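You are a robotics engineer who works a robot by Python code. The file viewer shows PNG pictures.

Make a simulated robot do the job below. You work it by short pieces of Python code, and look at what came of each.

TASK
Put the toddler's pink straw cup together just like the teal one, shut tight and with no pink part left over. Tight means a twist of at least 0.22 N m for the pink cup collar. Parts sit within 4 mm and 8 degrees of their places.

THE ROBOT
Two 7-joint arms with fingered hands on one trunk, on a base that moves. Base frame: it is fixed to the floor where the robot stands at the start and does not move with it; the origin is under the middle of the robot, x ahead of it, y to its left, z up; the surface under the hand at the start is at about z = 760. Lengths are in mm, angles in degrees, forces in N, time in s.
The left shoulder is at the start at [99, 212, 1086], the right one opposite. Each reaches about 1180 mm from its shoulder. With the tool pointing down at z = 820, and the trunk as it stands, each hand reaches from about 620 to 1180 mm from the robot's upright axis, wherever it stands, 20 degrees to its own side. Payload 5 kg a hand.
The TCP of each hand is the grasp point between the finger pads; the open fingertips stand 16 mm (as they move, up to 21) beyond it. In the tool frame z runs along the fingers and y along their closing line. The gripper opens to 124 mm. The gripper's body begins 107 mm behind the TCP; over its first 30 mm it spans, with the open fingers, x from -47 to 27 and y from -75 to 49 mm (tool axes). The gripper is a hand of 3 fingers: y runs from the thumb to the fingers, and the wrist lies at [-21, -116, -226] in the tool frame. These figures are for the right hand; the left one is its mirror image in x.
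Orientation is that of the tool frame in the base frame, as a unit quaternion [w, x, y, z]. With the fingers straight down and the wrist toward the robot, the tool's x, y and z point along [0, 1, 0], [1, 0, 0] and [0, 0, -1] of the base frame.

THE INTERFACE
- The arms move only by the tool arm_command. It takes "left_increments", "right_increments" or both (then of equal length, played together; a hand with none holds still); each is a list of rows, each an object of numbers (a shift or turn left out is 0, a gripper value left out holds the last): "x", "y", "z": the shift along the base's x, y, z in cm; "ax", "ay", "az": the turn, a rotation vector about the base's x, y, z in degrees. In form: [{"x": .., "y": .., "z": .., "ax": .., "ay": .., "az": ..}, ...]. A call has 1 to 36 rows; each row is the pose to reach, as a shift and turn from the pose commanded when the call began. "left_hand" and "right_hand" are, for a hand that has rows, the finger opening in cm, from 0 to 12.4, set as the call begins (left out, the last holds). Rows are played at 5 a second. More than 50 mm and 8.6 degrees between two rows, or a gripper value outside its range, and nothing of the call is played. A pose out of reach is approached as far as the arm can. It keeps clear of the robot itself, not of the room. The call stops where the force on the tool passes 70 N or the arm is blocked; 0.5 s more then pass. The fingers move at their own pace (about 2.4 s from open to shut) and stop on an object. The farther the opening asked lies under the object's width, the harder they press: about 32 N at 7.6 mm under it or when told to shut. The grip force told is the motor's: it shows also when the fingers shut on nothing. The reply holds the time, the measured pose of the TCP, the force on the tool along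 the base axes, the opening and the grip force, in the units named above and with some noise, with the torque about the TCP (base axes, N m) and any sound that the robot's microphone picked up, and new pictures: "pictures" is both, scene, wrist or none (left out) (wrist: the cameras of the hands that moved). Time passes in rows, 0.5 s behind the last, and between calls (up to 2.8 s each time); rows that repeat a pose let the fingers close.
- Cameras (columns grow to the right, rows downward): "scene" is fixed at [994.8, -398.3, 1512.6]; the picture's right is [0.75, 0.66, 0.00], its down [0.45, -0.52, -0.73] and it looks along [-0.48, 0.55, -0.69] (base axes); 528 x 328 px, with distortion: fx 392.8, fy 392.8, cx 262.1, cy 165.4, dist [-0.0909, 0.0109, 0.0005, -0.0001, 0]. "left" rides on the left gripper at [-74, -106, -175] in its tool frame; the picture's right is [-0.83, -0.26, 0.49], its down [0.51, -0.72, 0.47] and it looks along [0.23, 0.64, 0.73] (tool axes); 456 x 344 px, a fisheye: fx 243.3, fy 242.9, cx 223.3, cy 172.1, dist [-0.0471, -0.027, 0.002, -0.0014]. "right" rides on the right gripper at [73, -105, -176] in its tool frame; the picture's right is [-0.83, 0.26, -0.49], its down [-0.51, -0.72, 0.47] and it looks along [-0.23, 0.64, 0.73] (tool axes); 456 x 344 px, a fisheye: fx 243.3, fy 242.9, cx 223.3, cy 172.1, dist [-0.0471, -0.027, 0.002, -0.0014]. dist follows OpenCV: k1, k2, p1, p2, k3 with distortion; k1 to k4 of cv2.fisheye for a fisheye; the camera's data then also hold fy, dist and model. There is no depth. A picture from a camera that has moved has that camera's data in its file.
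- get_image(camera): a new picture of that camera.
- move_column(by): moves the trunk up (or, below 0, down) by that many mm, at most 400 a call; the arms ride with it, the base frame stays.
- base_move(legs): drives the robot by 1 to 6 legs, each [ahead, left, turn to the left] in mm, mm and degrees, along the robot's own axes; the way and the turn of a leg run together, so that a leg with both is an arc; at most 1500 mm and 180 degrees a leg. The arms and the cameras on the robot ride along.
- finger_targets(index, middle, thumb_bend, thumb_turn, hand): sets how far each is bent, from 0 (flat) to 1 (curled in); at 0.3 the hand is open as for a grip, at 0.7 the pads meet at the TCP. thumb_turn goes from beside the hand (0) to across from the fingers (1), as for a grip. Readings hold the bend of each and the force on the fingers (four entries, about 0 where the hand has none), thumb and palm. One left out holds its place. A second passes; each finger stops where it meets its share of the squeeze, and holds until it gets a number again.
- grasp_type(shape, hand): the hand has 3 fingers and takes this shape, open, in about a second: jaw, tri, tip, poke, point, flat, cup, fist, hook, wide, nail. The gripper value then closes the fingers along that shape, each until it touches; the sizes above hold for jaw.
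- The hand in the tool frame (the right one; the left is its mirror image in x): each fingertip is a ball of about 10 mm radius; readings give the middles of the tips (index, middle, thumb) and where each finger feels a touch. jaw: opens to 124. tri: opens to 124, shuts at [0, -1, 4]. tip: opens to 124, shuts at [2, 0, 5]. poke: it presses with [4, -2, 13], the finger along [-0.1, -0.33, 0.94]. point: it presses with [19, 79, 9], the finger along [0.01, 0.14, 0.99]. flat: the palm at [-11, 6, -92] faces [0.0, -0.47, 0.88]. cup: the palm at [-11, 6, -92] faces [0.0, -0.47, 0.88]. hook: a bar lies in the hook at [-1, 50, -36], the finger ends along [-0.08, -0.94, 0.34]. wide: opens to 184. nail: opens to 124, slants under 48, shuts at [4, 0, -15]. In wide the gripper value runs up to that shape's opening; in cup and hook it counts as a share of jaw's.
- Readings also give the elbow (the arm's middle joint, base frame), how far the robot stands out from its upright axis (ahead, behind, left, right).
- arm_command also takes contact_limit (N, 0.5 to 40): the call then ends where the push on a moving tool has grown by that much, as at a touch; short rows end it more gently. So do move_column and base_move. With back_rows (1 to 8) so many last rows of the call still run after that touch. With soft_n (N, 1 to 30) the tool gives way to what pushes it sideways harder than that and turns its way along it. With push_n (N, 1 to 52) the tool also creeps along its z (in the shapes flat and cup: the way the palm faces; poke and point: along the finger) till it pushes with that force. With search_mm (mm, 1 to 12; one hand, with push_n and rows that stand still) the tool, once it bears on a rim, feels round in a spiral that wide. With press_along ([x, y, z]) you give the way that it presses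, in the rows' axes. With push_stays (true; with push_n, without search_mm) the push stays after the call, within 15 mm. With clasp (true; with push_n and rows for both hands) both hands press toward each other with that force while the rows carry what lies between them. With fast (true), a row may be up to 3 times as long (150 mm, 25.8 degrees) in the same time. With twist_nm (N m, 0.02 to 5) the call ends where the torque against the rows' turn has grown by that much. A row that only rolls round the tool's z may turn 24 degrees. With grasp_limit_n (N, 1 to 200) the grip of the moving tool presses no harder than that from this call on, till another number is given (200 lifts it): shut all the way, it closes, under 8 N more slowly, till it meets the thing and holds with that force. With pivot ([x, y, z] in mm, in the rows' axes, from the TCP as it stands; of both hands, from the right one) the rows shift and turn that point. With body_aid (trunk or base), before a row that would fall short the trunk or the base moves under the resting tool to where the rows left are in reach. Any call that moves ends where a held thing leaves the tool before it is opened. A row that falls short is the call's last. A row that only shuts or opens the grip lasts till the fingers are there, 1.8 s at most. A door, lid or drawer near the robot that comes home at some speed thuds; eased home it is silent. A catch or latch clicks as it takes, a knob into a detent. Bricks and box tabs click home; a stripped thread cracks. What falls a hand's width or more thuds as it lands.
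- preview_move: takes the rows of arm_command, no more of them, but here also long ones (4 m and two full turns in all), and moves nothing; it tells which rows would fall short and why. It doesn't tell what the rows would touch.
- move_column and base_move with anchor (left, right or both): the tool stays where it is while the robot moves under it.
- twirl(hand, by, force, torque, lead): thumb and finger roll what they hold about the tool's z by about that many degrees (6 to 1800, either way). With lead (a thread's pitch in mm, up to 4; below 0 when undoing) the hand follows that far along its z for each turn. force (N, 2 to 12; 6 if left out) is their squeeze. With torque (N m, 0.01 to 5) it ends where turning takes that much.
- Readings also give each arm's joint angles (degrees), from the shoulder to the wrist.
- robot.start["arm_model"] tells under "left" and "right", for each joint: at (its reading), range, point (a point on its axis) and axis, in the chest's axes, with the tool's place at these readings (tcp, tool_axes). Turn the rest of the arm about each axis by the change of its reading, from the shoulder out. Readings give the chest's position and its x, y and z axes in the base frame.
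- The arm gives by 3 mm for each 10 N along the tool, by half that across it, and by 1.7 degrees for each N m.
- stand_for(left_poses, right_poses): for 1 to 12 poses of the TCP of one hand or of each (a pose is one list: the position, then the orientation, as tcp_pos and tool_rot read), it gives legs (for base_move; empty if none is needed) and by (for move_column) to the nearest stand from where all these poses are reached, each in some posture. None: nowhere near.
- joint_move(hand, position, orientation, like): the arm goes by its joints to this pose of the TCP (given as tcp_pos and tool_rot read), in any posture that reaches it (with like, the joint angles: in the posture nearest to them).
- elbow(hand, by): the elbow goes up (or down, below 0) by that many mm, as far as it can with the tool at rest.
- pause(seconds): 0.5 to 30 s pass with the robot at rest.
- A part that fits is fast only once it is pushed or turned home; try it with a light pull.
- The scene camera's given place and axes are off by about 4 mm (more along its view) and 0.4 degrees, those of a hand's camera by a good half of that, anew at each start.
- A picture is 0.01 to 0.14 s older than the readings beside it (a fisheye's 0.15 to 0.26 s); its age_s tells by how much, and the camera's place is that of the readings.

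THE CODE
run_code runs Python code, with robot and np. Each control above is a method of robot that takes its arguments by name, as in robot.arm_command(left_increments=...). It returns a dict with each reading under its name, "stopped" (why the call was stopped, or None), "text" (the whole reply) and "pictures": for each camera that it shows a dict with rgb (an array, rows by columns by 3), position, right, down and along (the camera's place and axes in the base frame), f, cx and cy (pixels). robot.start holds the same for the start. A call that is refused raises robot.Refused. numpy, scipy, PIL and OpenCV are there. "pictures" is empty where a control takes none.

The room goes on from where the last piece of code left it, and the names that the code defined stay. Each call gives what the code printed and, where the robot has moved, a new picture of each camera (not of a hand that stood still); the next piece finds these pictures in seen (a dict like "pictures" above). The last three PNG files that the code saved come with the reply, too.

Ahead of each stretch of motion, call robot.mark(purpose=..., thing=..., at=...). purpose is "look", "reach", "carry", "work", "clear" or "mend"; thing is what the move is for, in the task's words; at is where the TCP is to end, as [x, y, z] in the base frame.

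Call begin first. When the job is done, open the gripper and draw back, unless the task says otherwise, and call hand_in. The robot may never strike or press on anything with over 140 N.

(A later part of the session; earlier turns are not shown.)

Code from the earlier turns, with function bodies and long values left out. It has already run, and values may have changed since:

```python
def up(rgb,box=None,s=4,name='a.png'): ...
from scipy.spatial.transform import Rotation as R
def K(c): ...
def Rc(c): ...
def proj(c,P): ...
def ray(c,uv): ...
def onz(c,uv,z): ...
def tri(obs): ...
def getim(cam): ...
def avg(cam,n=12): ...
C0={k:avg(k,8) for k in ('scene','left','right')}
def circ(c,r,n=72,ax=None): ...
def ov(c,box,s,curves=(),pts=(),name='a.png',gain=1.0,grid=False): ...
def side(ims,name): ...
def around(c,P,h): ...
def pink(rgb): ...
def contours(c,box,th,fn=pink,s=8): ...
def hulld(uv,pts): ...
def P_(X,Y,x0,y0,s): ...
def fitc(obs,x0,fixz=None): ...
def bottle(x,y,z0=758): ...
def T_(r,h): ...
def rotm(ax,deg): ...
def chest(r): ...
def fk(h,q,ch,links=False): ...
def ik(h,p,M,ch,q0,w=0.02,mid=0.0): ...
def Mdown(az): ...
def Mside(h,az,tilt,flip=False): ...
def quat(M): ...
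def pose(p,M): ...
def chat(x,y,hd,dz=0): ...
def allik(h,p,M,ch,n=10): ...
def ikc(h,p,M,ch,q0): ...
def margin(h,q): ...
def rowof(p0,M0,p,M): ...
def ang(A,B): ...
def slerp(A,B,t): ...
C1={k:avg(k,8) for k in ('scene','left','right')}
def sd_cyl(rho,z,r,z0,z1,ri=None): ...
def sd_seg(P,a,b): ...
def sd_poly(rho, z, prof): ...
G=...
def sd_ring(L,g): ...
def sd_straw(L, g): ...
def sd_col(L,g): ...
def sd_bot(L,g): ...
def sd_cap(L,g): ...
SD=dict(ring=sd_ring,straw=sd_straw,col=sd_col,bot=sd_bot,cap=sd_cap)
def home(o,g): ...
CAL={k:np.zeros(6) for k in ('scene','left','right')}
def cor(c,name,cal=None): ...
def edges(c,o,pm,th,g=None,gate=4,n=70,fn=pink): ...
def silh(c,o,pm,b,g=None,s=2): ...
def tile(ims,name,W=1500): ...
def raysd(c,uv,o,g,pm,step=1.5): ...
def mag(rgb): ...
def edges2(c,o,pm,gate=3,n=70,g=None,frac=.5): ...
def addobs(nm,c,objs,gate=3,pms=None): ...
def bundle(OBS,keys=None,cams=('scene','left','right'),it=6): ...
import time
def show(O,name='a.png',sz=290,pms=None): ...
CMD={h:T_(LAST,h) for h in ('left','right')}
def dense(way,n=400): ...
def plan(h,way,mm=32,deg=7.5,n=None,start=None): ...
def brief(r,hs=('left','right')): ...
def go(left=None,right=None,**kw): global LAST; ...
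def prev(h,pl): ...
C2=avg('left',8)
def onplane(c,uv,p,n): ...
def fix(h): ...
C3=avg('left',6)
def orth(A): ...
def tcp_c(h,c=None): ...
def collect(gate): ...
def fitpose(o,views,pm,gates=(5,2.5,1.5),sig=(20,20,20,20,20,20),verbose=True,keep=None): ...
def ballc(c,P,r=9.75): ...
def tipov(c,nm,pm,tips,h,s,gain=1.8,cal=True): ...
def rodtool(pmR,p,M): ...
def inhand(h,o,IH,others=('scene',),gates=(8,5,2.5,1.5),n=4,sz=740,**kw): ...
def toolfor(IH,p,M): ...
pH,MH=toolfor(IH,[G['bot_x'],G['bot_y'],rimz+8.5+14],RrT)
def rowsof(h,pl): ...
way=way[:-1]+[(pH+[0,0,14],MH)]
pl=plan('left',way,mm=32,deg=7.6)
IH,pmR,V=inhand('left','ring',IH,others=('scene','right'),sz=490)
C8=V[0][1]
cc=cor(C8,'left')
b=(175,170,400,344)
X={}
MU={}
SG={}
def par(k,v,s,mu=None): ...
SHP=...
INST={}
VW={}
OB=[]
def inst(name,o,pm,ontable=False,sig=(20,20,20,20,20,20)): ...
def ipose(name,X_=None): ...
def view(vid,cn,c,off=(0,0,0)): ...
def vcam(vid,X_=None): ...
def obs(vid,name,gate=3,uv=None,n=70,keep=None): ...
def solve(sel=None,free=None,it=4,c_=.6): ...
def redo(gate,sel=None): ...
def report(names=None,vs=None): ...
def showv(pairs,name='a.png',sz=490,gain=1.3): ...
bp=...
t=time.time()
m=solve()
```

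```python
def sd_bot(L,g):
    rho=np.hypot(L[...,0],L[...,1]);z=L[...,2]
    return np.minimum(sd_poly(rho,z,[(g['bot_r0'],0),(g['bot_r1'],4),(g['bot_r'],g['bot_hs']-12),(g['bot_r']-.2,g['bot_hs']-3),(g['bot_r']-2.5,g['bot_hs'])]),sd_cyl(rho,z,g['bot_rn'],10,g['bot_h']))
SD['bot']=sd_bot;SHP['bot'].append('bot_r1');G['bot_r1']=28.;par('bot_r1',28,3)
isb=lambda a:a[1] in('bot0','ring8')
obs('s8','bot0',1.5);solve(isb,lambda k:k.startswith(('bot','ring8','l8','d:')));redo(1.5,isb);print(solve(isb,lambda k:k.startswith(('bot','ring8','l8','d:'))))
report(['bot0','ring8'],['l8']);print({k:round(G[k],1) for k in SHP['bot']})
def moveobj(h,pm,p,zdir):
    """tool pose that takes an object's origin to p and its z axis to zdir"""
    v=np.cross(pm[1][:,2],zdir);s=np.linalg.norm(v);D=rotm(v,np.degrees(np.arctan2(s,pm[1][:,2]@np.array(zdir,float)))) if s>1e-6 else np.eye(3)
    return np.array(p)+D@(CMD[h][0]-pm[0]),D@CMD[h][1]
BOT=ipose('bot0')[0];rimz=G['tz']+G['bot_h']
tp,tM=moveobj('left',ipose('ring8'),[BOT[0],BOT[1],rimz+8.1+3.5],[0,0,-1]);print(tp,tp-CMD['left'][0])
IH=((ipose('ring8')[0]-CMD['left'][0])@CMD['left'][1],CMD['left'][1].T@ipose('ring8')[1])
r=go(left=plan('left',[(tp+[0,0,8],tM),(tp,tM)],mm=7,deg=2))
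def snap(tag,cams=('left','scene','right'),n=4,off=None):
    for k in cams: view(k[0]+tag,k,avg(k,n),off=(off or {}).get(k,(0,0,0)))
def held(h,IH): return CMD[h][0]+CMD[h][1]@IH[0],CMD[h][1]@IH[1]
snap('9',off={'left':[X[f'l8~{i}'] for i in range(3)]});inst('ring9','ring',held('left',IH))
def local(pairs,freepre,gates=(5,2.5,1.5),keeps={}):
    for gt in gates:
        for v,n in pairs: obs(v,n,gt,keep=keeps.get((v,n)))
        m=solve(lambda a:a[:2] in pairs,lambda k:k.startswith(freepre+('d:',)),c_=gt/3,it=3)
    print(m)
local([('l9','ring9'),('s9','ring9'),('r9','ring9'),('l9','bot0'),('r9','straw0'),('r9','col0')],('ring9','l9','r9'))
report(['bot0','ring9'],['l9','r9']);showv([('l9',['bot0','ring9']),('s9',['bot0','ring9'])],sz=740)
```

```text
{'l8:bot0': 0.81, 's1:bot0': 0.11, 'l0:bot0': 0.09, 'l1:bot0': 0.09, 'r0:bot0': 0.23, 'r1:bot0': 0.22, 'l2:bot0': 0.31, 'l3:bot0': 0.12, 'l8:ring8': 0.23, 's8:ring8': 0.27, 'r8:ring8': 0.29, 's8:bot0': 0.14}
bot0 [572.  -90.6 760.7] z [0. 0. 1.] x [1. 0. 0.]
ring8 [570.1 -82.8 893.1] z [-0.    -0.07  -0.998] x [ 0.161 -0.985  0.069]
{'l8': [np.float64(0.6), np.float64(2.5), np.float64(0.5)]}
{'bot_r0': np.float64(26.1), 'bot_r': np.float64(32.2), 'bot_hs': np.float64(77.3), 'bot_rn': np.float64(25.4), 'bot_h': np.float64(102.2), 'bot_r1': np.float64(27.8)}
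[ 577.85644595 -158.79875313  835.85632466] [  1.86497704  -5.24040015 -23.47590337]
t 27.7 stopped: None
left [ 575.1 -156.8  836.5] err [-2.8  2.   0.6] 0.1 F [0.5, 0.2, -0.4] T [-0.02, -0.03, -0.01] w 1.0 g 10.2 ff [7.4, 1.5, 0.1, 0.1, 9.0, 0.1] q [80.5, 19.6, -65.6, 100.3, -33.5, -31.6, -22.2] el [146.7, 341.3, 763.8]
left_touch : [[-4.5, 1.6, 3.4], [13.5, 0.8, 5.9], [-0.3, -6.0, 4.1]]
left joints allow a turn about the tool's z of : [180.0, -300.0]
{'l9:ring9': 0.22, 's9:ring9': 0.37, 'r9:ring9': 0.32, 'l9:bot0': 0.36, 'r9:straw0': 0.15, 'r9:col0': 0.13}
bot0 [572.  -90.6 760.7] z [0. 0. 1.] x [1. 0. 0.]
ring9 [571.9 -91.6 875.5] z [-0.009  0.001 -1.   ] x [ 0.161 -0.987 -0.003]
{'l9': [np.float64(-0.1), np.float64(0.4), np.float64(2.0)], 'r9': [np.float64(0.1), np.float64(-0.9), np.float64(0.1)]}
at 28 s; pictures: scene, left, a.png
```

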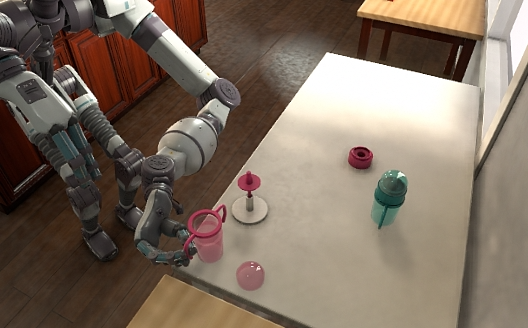

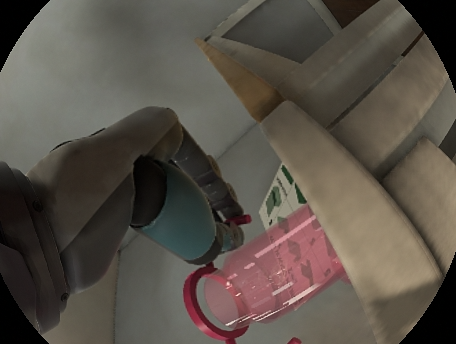

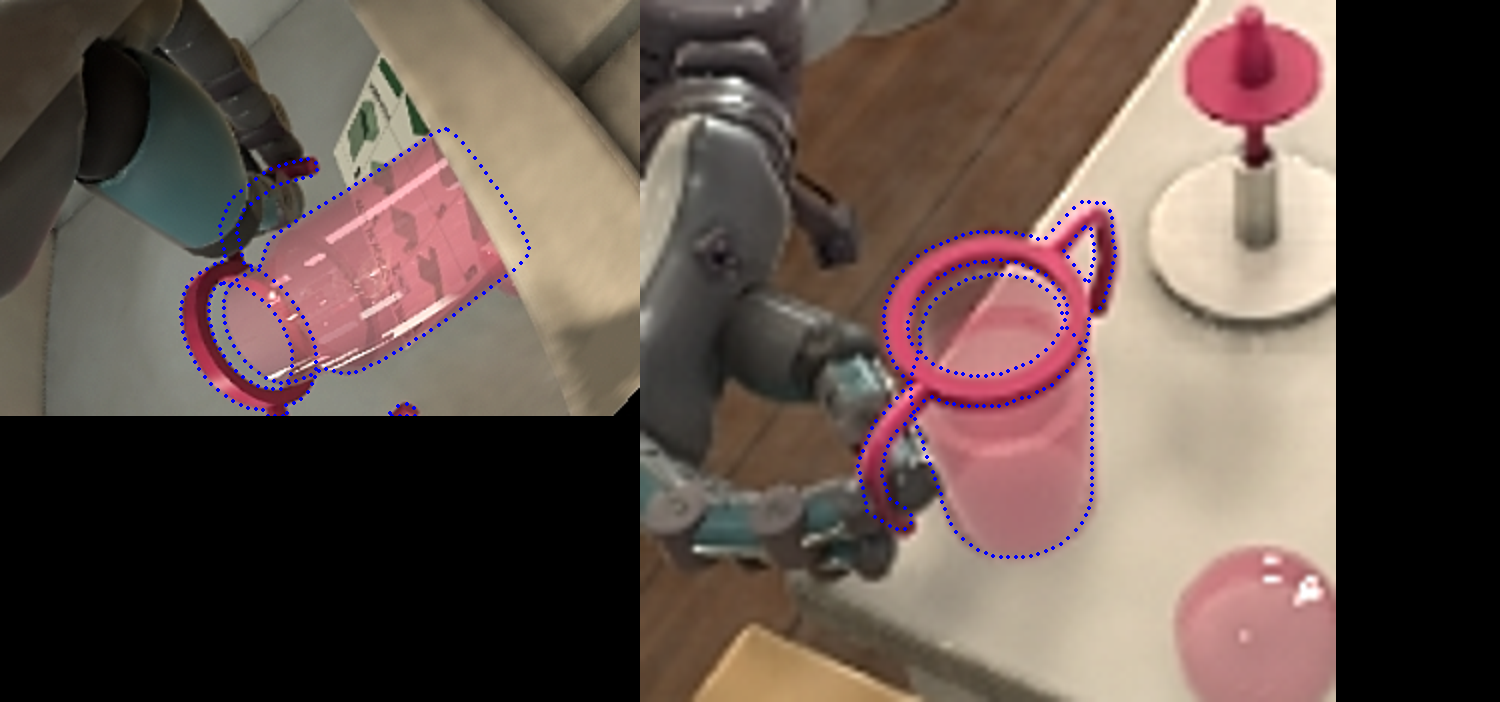

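```python
IH=((ipose('ring9')[0]-CMD['left'][0])@CMD['left'][1],CMD['left'][1].T@ipose('ring9')[1])
p,M=CMD['left']
r=go(left=plan('left',[(p+[0.1,0.9,-3],M),(p+[0.1,0.9,-12],M)],mm=4))
snap('10',off={'left':[X[f'l9~{i}'] for i in range(3)]});inst('ring10','ring',held('left',IH));print(held('left',IH)[0])
local([('l10','ring10'),('s10','ring10'),('r10','ring10'),('l10','bot0'),('r10','straw0'),('r10','col0')],('ring10','l10','r10'))
report(['bot0','ring10'],['l10','r10']);showv([('l10',['bot0','ring10']),('s10',['bot0','ring10'])],sz=740)
```

```text
t 29.5 stopped: None
left [ 578.7 -157.1  824.9] err [0.7 0.8 1. ] 0.3 F [0.8, 0.8, 0.2] T [0.01, -0.02, -0.01] w 0.9 g 10.2 ff [6.9, 2.9, 0.1, 0.0, 11.1, 0.0] q [79.3, 19.3, -65.1, 99.4, -35.1, -30.5, -21.6] el [143.4, 340.8, 758.5]
left_touch : [[-5.0, 1.7, 4.4], [14.5, 2.3, 4.9], [-0.9, -5.7, 2.4]]
left joints allow a turn about the tool's z of : [180.0, -20.0]
[571.96896685 -90.65524928 863.49623712]
{'l10:ring10': 0.49, 's10:ring10': 0.23, 'r10:ring10': 0.59, 'l10:bot0': 0.51, 'r10:straw0': 0.22, 'r10:col0': 0.14}
bot0 [572.  -90.6 760.7] z [0. 0. 1.] x [1. 0. 0.]
ring10 [572.8 -92.3 865.5] z [-0.022  0.044 -0.999] x [ 0.181 -0.982 -0.048]
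{'l10': [np.float64(-2.0), np.float64(1.3), np.float64(-0.8)], 'r10': [np.float64(1.1), np.float64(-0.2), np.float64(-0.3)]}
at 30 s; pictures: scene, left, a.png
```

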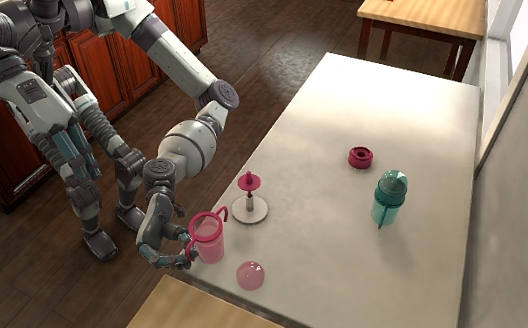

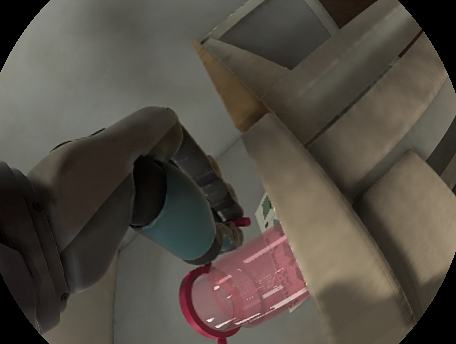

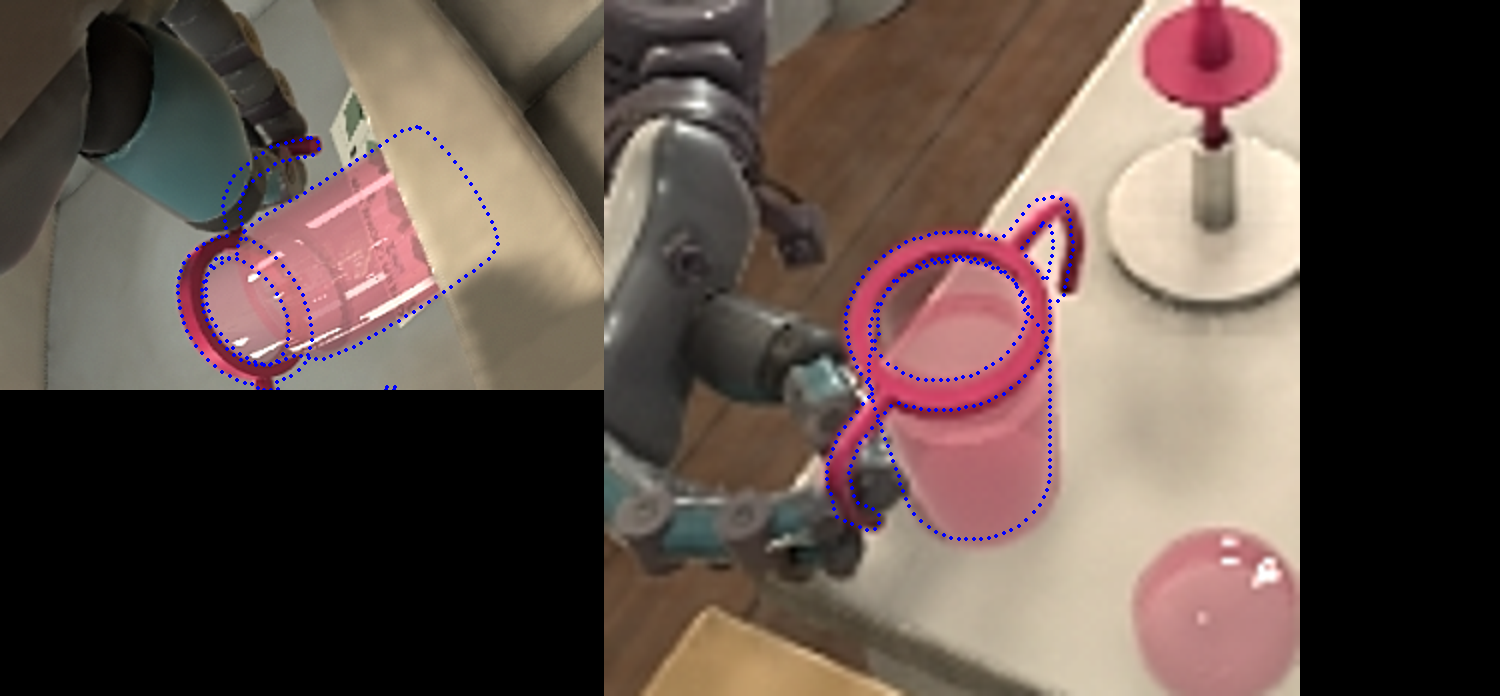

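```python
inst('bot10','bot',ipose('bot0'),sig=(10,10,.5,3,3,0))
OB[:]=[a for a in OB if a[:2]!=('l10','bot0')]
local([('l10','ring10'),('s10','ring10'),('r10','ring10'),('l10','bot10'),('s10','bot10'),('r10','bot10'),('r10','straw0'),('r10','col0')],('ring10','bot10','l10','r10'),gates=(4,3,2,1.2))
report(['bot10','ring10'],['l10','r10'])
pb,Mb=ipose('bot10');print('rim centre',pb+Mb[:,2]*G['bot_h'])
c=vcam('l10');b=(172,245,282,344)
side([ov(c,b,7,name=None,gain=1.6),ov(c,b,7,pts=np.vstack([silh(c,'ring',ipose('ring10'),b,s=1),silh(c,'bot',ipose('bot10'),b,s=1)])[::2],name=None,gain=1.6)],'a.png')
c=vcam('s10');b=(180,203,235,268)
side([ov(vcam('s9'),b,9,name=None,gain=1.2),ov(c,b,9,name=None,gain=1.2),ov(c,b,9,pts=np.vstack([silh(c,'ring',ipose('ring10'),b,s=1),silh(c,'bot',ipose('bot10'),b,s=1)]),name=None,gain=1.2)],'b.png')
showv([('r10',['bot10','ring10'])],'c.png',sz=800)
r=robot.get_image(camera='scene')
from IPython import get_ipython if False else None
```

```text
Traceback (most recent call last):
  File "code37", line 13
    from IPython import get_ipython if False else None
                                    ^^
SyntaxError: invalid syntax
at 30 s; pictures: none, as the robot has not moved
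```

```python
inst('bot10','bot',ipose('bot0'),sig=(10,10,.5,3,3,0))
OB[:]=[a for a in OB if a[:2]!=('l10','bot0')]
local([('l10','ring10'),('s10','ring10'),('r10','ring10'),('l10','bot10'),('s10','bot10'),('r10','bot10'),('r10','straw0'),('r10','col0')],('ring10','bot10','l10','r10'),gates=(4,3,2,1.2))
report(['bot10','ring10'],['l10','r10'])
pb,Mb=ipose('bot10');print('rim centre',pb+Mb[:,2]*G['bot_h'])
c=vcam('l10');b=(172,245,282,344)
side([ov(c,b,7,name=None,gain=1.6),ov(c,b,7,pts=np.vstack([silh(c,'ring',ipose('ring10'),b,s=1),silh(c,'bot',ipose('bot10'),b,s=1)])[::2],name=None,gain=1.6)],'a.png')
c=vcam('s10');b=(180,203,235,268)
side([ov(vcam('s9'),b,9,name=None,gain=1.2),ov(c,b,9,name=None,gain=1.2),ov(c,b,9,pts=np.vstack([silh(c,'ring',ipose('ring10'),b,s=1),silh(c,'bot',ipose('bot10'),b,s=1)]),name=None,gain=1.2)],'b.png')
showv([('r10',['bot10','ring10'])],'c.png',sz=800)
```

```text
{'l10:ring10': 0.33, 's10:ring10': 0.16, 'r10:ring10': 0.49, 'l10:bot10': 0.38, 's10:bot10': 0.21, 'r10:bot10': 0.42, 'r10:straw0': 0.18, 'r10:col0': 0.14}
bot10 [575.7 -90.  760.8] z [ 0.015 -0.025  1.   ] x [ 1.     0.    -0.015]
ring10 [574.1 -93.6 866.7] z [-0.007  0.082 -0.997] x [ 0.158 -0.984 -0.082]
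{'l10': [np.float64(-0.9), np.float64(1.6), np.float64(-1.0)], 'r10': [np.float64(0.8), np.float64(-0.7), np.float64(-0.1)]}
rim centre [577.26305659 -92.5074804  862.97316337]
at 30 s; pictures: a.png, b.png, c.png
```

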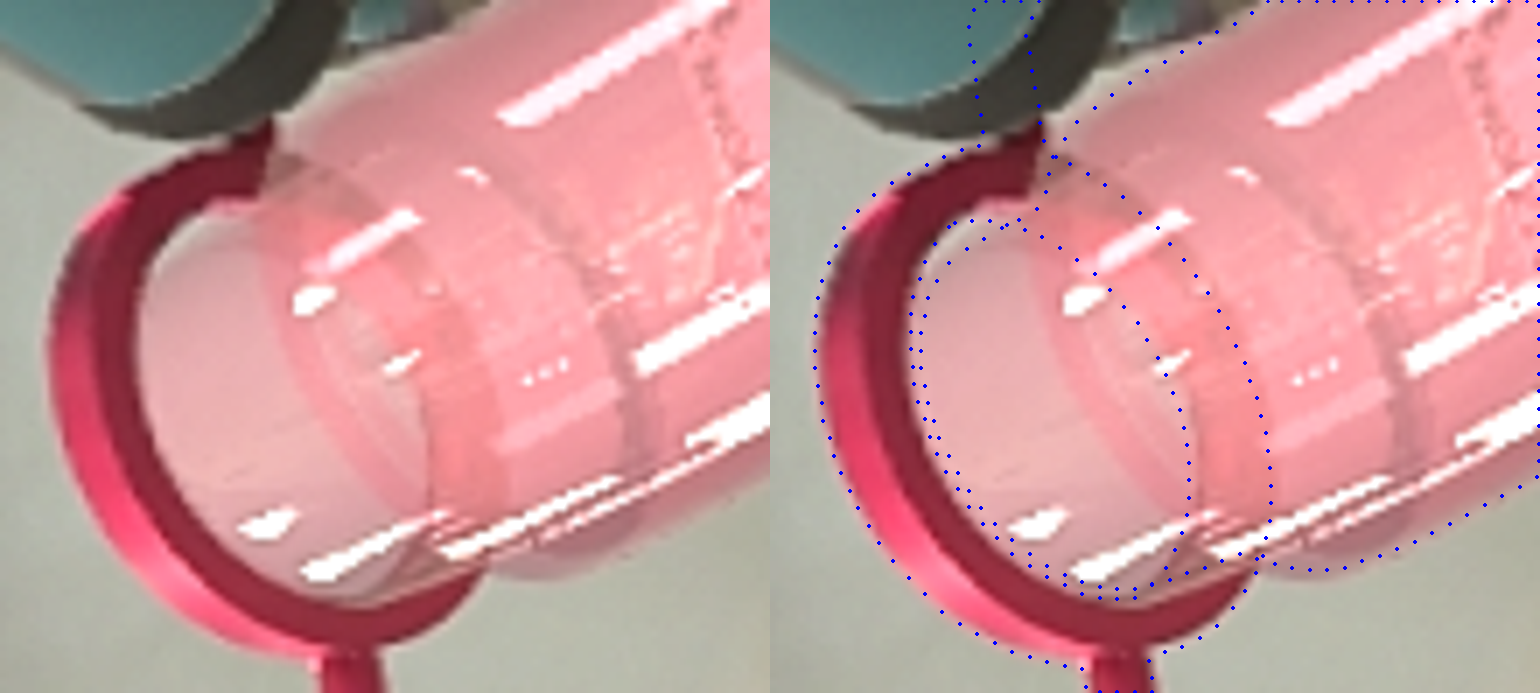

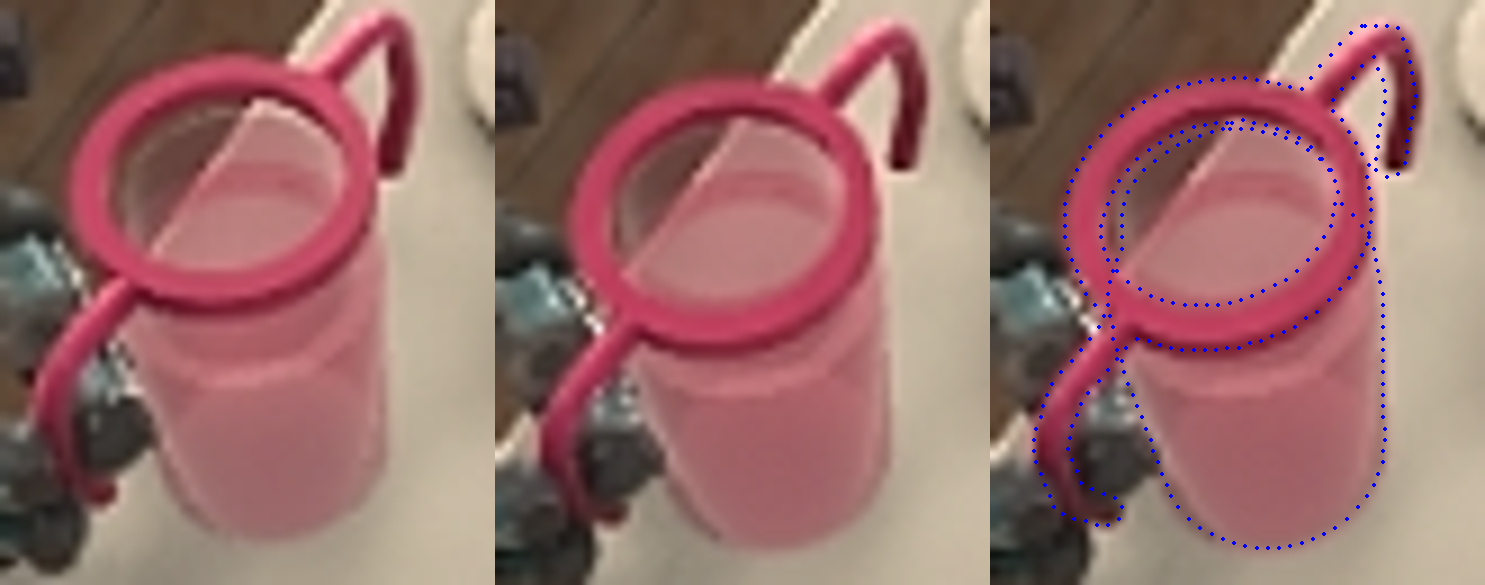

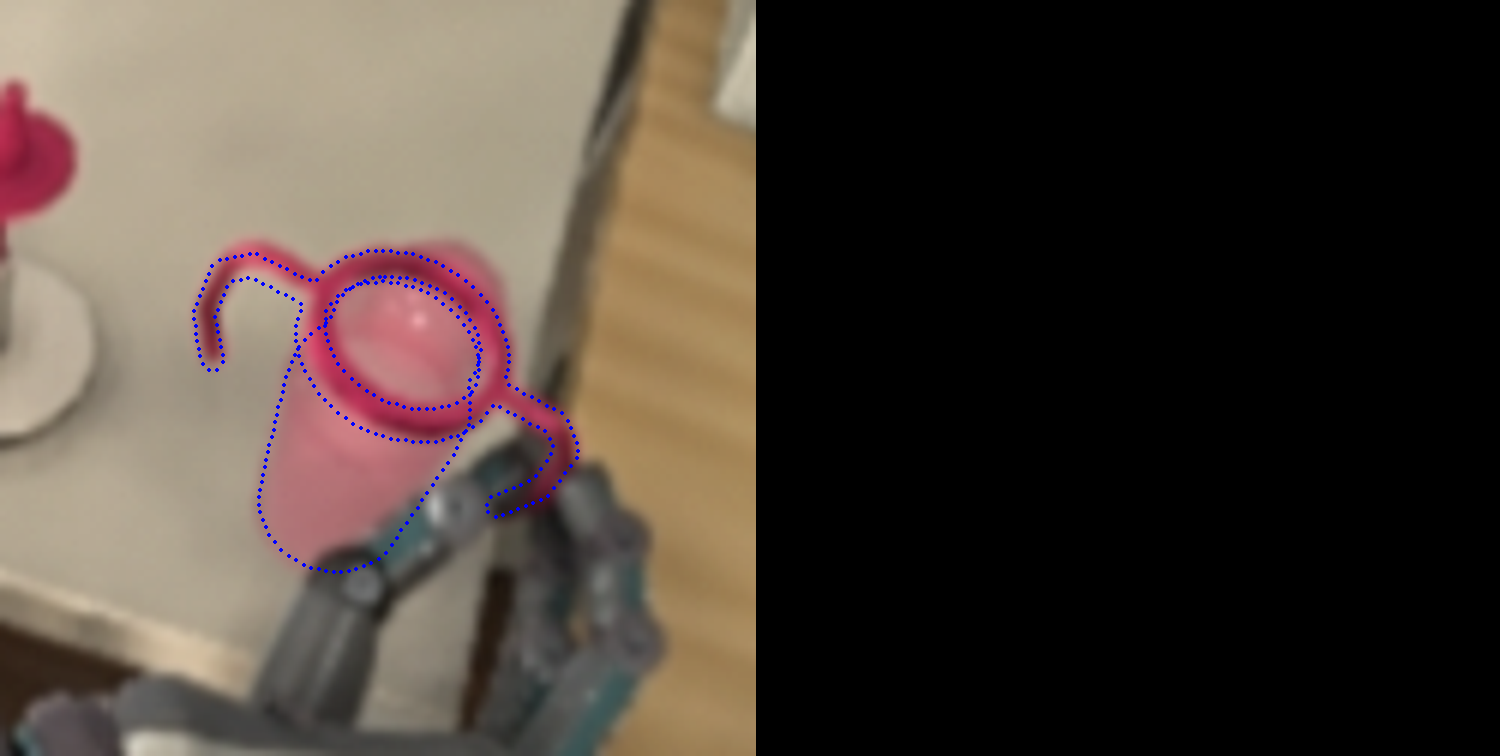

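```python
def opq(rgb):
    a=rgb.astype(float);return (a[...,0]-a[...,1])/(a[...,0]+a[...,1]+10)
def obs_op(vid,name,gate,th=.36,n=140):
    u,b=edges(vcam(vid),INST[name][0],ipose(name),th,None,gate,n,opq);obs(vid,name,uv=u)
p,M=ipose('ring10');inst('ring10b','ring',(p+[0,0,1],rotm([1,0,0],3)@M))
for gt in(4,2.5,1.5):
    for v in('l10','s10','r10'): obs_op(v,'ring10b',gt,th={'l10':.33,'s10':.3,'r10':.28}[v]);SG[f'd:{v}:ring10b']=.6
    m=solve(lambda a:a[0].endswith('10') and a[1]!='ring10',lambda k:k.startswith(('ring10b','bot10','l10','r10','d:')),c_=gt/3,it=4)
print(m);report(['bot10','ring10b'],['l10','r10']);pb,Mb=ipose('bot10');print('rim centre',pb+Mb[:,2]*G['bot_h'])
p,M=ipose('ring10b')
for a in range(0,360,45):
    e=np.array([np.cos(np.radians(a)),np.sin(np.radians(a)),0]);e=e-M[:,2]*(e@M[:,2]);e/=np.linalg.norm(e)
    q=(p+M[:,2]*8.1+27.3*e-pb)@Mb;print(a,'gap',round(np.hypot(q[0],q[1])-G['bot_rn'],1),'over rim',round(q[2]-G['bot_h'],1))
showv([('s10',['bot10','ring10b']),('r10',['bot10','ring10b'])],'b.png',sz=740)
side([ov(vcam('l9'),(185,195,295,305),7,name=None,gain=1.8),ov(vcam('l10'),(185,195,295,305),7,name=None,gain=1.8)],'a.png')
side([ov(vcam(v),(115,105,170,165),9,name=None,gain=1.3) for v in('r8','r9','r10')],'c.png')
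```

```text
{'l10:bot10': 0.41, 's10:bot10': 0.21, 'r10:bot10': 0.38, 'r10:straw0': 0.18, 'r10:col0': 0.13, 'l10:ring10b': 0.15, 's10:ring10b': 0.36, 'r10:ring10b': 0.4}
bot10 [575.6 -89.9 760.8] z [ 0.015 -0.025  1.   ] x [ 1.     0.    -0.015]
ring10b [575.9 -94.5 867.6] z [-0.047  0.118 -0.992] x [ 0.125 -0.985 -0.123]
{'l10': [np.float64(-0.7), np.float64(1.7), np.float64(-0.5)], 'r10': [np.float64(0.6), np.float64(-0.2), np.float64(-0.4)]}
rim centre [577.17144264 -92.36214031 863.03635445]
0 gap 0.3 over rim -4.3
45 gap -0.1 over rim -2.3
90 gap 0.6 over rim -0.9
135 gap 2.2 over rim -1.1
180 gap 3.6 over rim -2.6
225 gap 3.9 over rim -4.7
270 gap 3.1 over rim -6.0
315 gap 1.6 over rim -5.9
at 30 s; pictures: b.png, a.png, c.png
```

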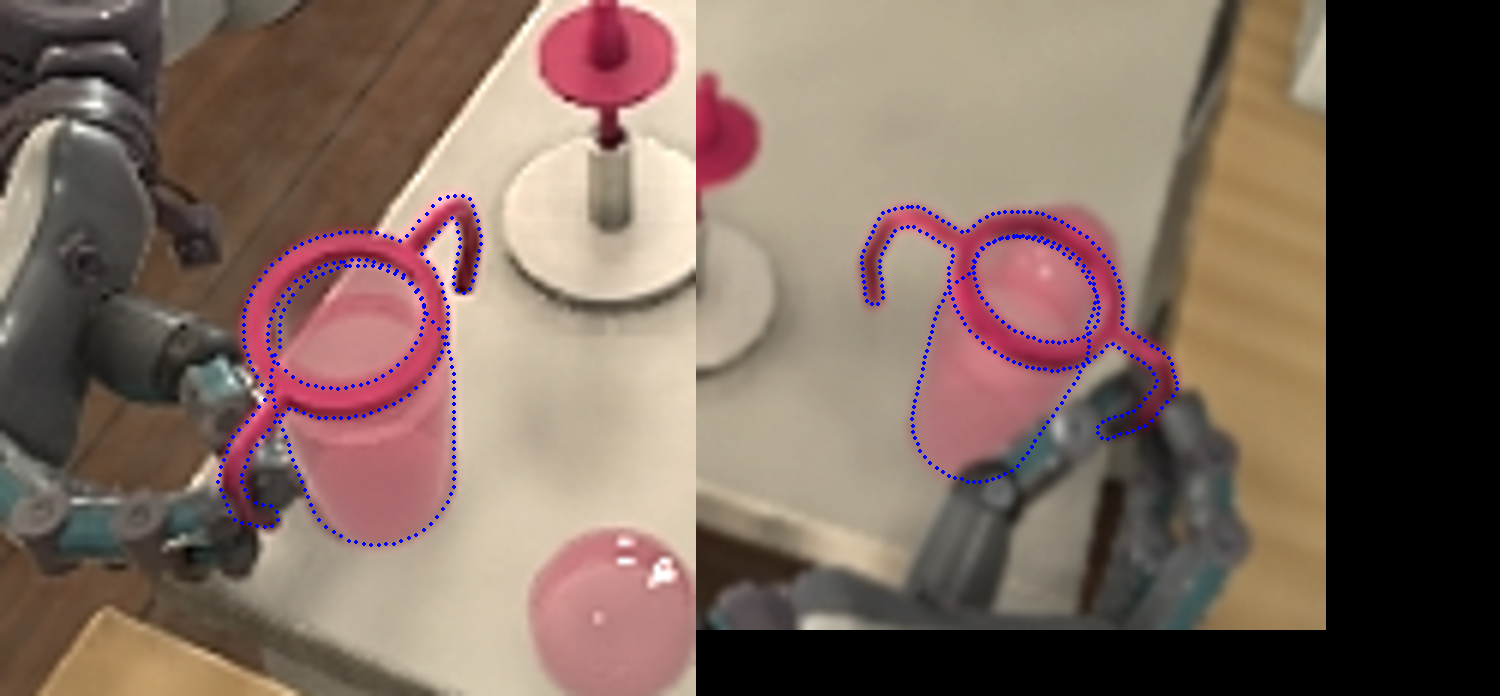

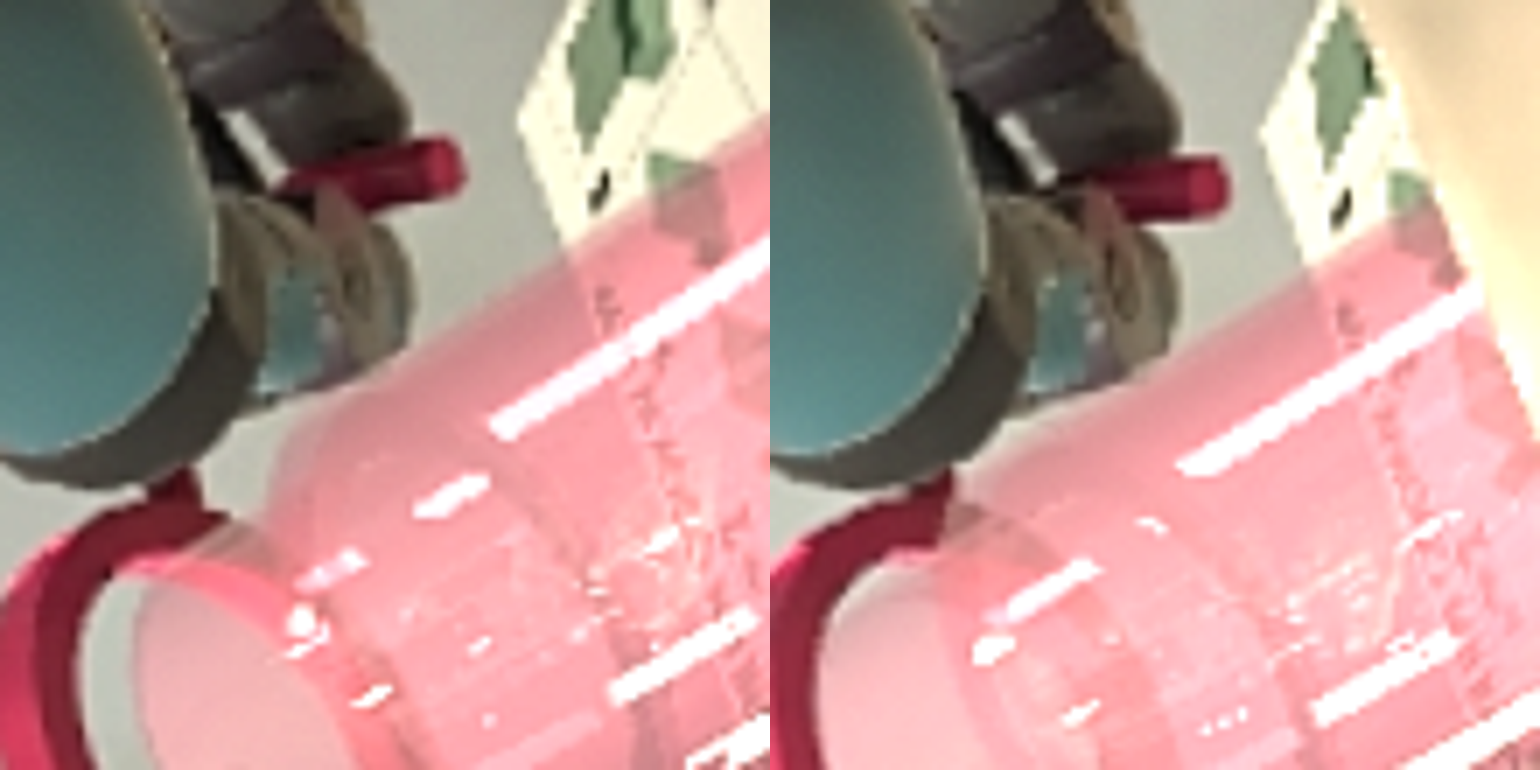

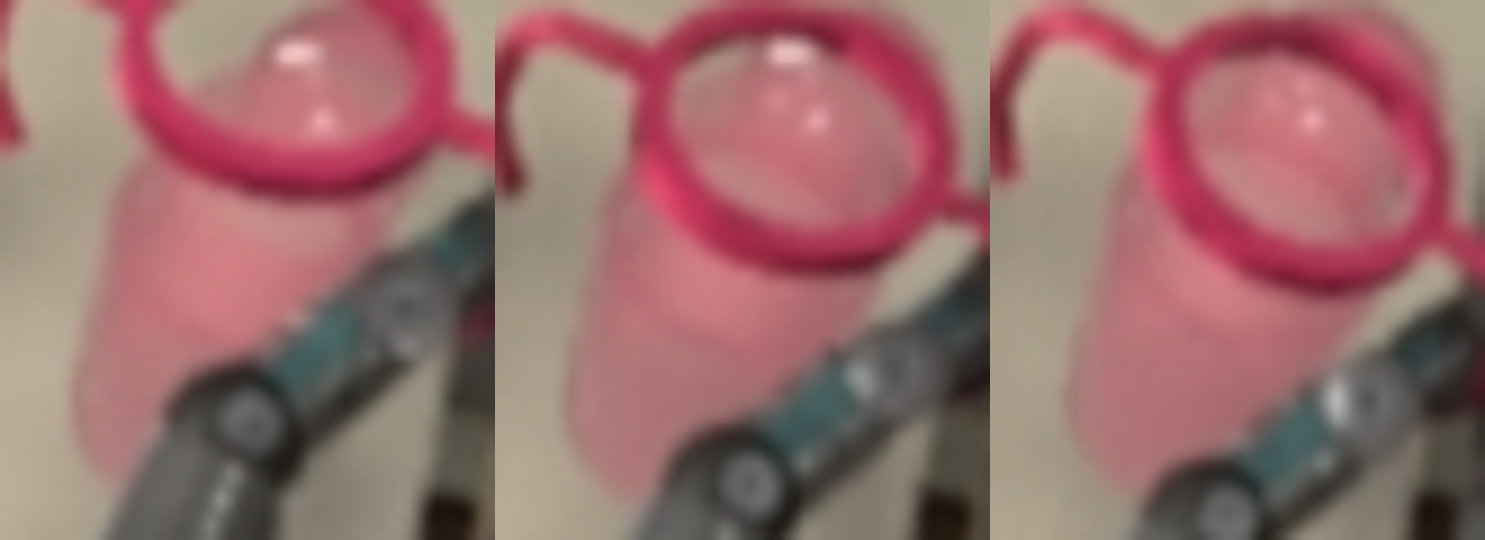

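```python
p,M=CMD['left']
robot.mark(purpose='mend',thing='pink handle ring: free it from the rim',at=(p+[2,2,4]).round().tolist())
r=go(left=[(p+[0.7,0.7,2.5],M),(p+[1.5,1.6,4],M),(p+[2,2.2,4],M)])
def ringlook(tag,prevtag,pmr,pmb):
    snap(tag,off={'left':[X[f'l{prevtag}~{i}'] for i in range(3)]});inst('ring'+tag,'ring',pmr);inst('bot'+tag,'bot',pmb,sig=(10,10,.5,2,2,0))
    for gt in(7,4,2.5,1.5):
        for v in 'lsr':
            obs_op(v+tag,'ring'+tag,gt,th={'l':.33,'s':.3,'r':.28}[v]);SG[f'd:{v}{tag}:ring{tag}']=.6;obs(v+tag,'bot'+tag,min(gt,4))
        for n in('straw0','col0'): obs('r'+tag,n,2)
        m=solve(lambda a:a[0][1:]==tag,lambda k:k.startswith(('ring'+tag+'.','bot'+tag+'.','l'+tag+'~','r'+tag+'~','d:')),c_=gt/3,it=3)
    print(m);report(['bot'+tag,'ring'+tag],['l'+tag,'r'+tag]);pb,Mb=ipose('bot'+tag);p,M=ipose('ring'+tag);print('rim centre',pb+Mb[:,2]*G['bot_h']);out=[]
    for a in range(0,360,45):
        e=np.array([np.cos(np.radians(a)),np.sin(np.radians(a)),0]);e=e-M[:,2]*(e@M[:,2]);e/=np.linalg.norm(e)
        q=(p+M[:,2]*8.1+27.3*e-pb)@Mb;out.append((a,round(float(np.hypot(q[0],q[1])-G['bot_rn']),1),round(float(q[2]-G['bot_h']),1)))
    print('az,gap,over rim',out)
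    showv([(v+tag,['bot'+tag,'ring'+tag]) for v in 'sr'],'b.png',sz=740);ov(vcam('l'+tag),(170,200,310,344),7,name='a.png',gain=1.5)
p_,M_=ipose('ring10b');ringlook('11','10',(p_+[1,4,-2],rotm([1,0,0],-4)@M_),(np.array([575.8,-90,760.7]),np.eye(3)))
```

```text
t 30.2 stopped: None
left [ 578.7 -155.3  828. ] err [-1.3  0.4  0.1] 0.3 F [0.7, -0.4, 0.2] T [0.0, -0.01, 0.0] w 0.9 g 10.1 ff [7.9, 1.9, 0.0, 0.0, 10.4, 0.1] q [79.7, 19.4, -65.1, 99.5, -34.6, -30.6, -21.8] el [144.9, 341.8, 762.2]
left_touch : [[-5.0, 1.6, 4.0], [13.6, 1.2, 5.6], [-0.2, -6.1, 2.8]]
left joints allow a turn about the tool's z of : [180.0, -300.0]
{'l11:ring11': 0.15, 'l11:bot11': 0.41, 's11:ring11': 0.31, 's11:bot11': 0.24, 'r11:ring11': 0.34, 'r11:bot11': 0.49, 'r11:straw0': 0.29, 'r11:col0': 0.17}
bot11 [576.5 -90.2 760.9] z [ 0.006 -0.004  1.   ] x [ 1.     0.    -0.006]
ring11 [576.  -92.3 867.7] z [-0.045  0.083 -0.996] x [ 0.124 -0.988 -0.088]
{'l11': [np.float64(-1.2), np.float64(1.2), np.float64(-1.2)], 'r11': [np.float64(1.8), np.float64(0.6), np.float64(-1.6)]}
rim centre [577.13796646 -90.64176709 863.18397939]
az,gap,over rim [(0, 0.5, -4.6), (45, 0.2, -2.8), (90, 0.9, -1.4), (135, 2.2, -1.3), (180, 3.4, -2.5), (225, 3.6, -4.3), (270, 2.8, -5.7), (315, 1.5, -5.8)]
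at 30 s; pictures: scene, left, b.png, a.png
```

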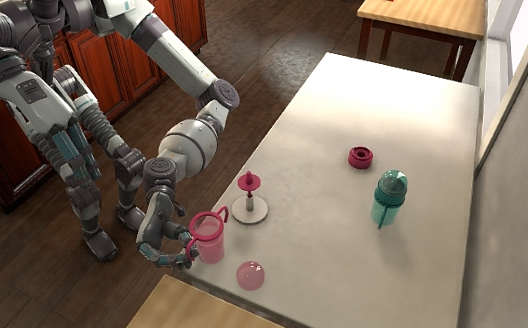

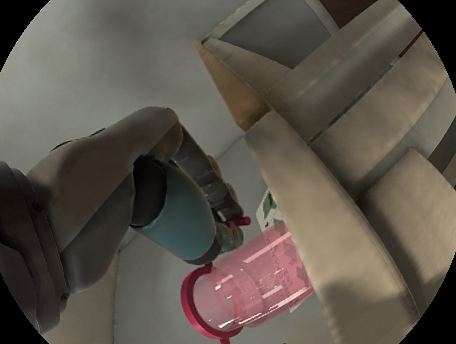

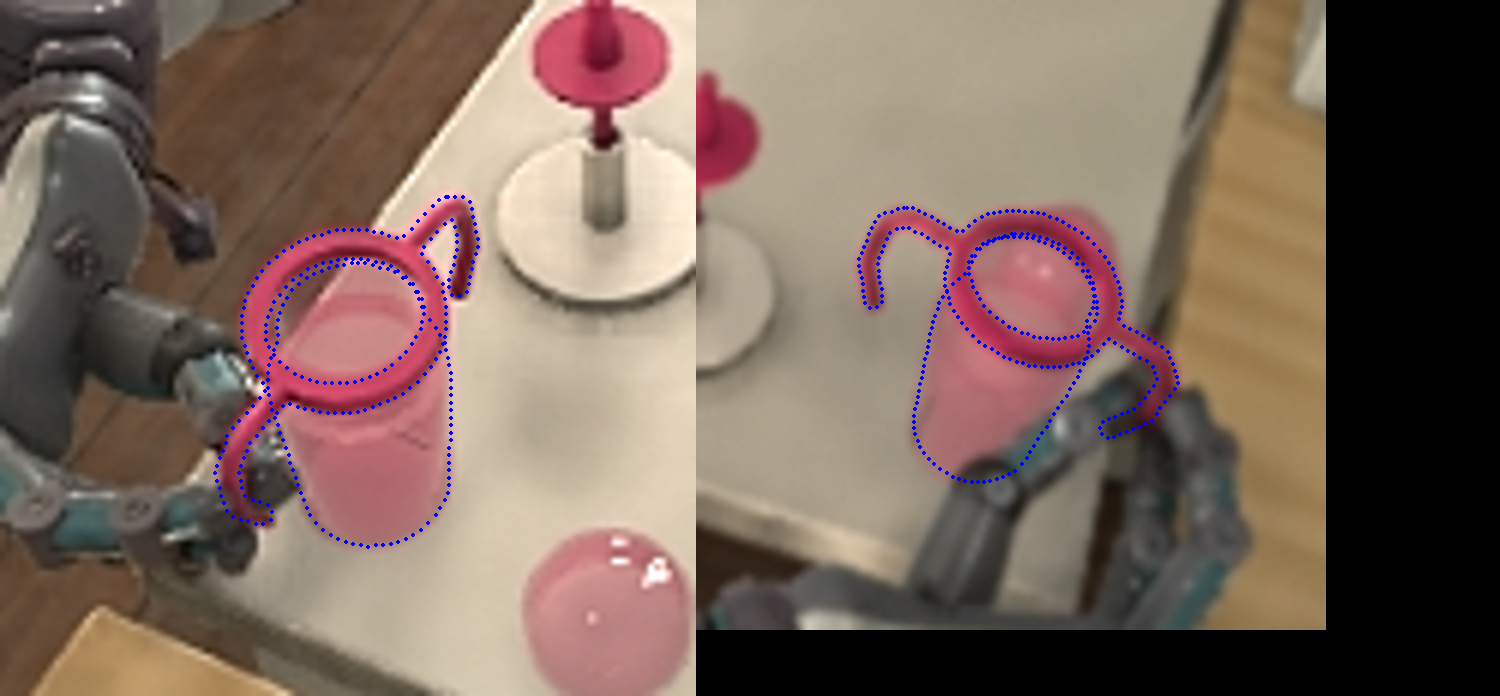

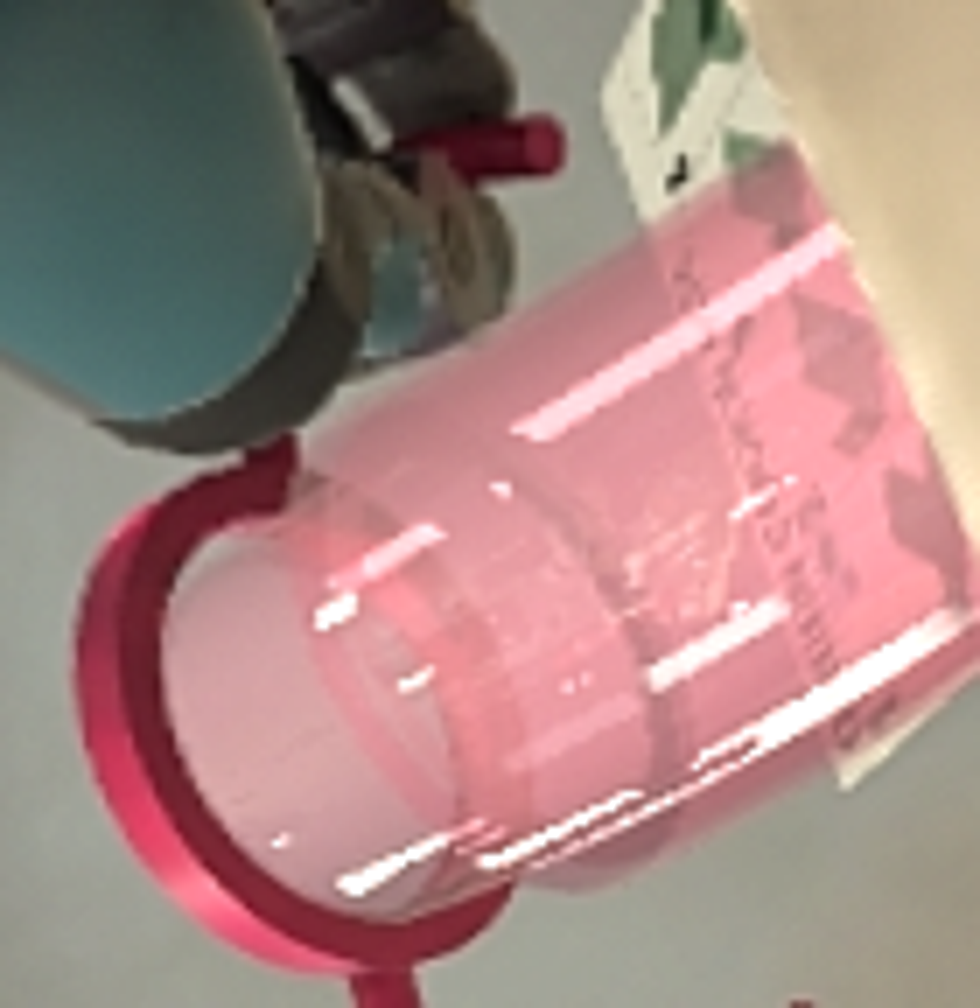

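```python
p,M=CMD['left']
r=go(left=[(p+[0.4,0.5,2],M),(p+[0.8,1.2,3.2],M),(p+[0.8,1.2,3.2],M)])
p_,M_=ipose('ring11');ringlook('12','11',(p_+[0,2,0],rotm([1,0,0],-3)@M_),(ipose('bot11')[0],np.eye(3)))
```

```text
t 30.9 stopped: None
left [ 579.9 -154.5  830. ] err [-0.9 -0.  -1.1] 0.3 F [0.6, -1.1, -0.3] T [-0.01, -0.01, 0.04] w 0.9 g 10.1 ff [8.2, 1.3, 0.1, 0.0, 10.0, 0.0] q [80.0, 19.5, -65.1, 99.6, -34.2, -30.7, -21.9] el [146.7, 339.1, 762.0]
left_touch : [[-4.7, 1.5, 4.0], [13.7, 0.5, 6.0], [-0.1, -6.2, 3.5]]
left joints allow a turn about the tool's z of : [180.0, -300.0]
{'l12:ring12': 0.15, 'l12:bot12': 0.42, 's12:ring12': 0.27, 's12:bot12': 0.22, 'r12:ring12': 0.47, 'r12:bot12': 0.32, 'r12:straw0': 0.29, 'r12:col0': 0.19}
bot12 [576.5 -89.  761.2] z [-0.005  0.011  1.   ] x [1.    0.    0.005]
ring12 [575.4 -89.6 868.8] z [-0.041  0.04  -0.998] x [ 0.15  -0.988 -0.046]
{'l12': [np.float64(-0.5), np.float64(1.1), np.float64(-2.1)], 'r12': [np.float64(1.3), np.float64(0.1), np.float64(-0.9)]}
rim centre [575.99633107 -87.88280576 863.47141543]
az,gap,over rim [(0, 1.0, -4.0), (45, 0.3, -2.7), (90, 0.5, -1.4), (135, 1.5, -0.9), (180, 2.8, -1.5), (225, 3.5, -2.9), (270, 3.3, -4.1), (315, 2.3, -4.6)]
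at 31 s; pictures: scene, left, b.png, a.png
```

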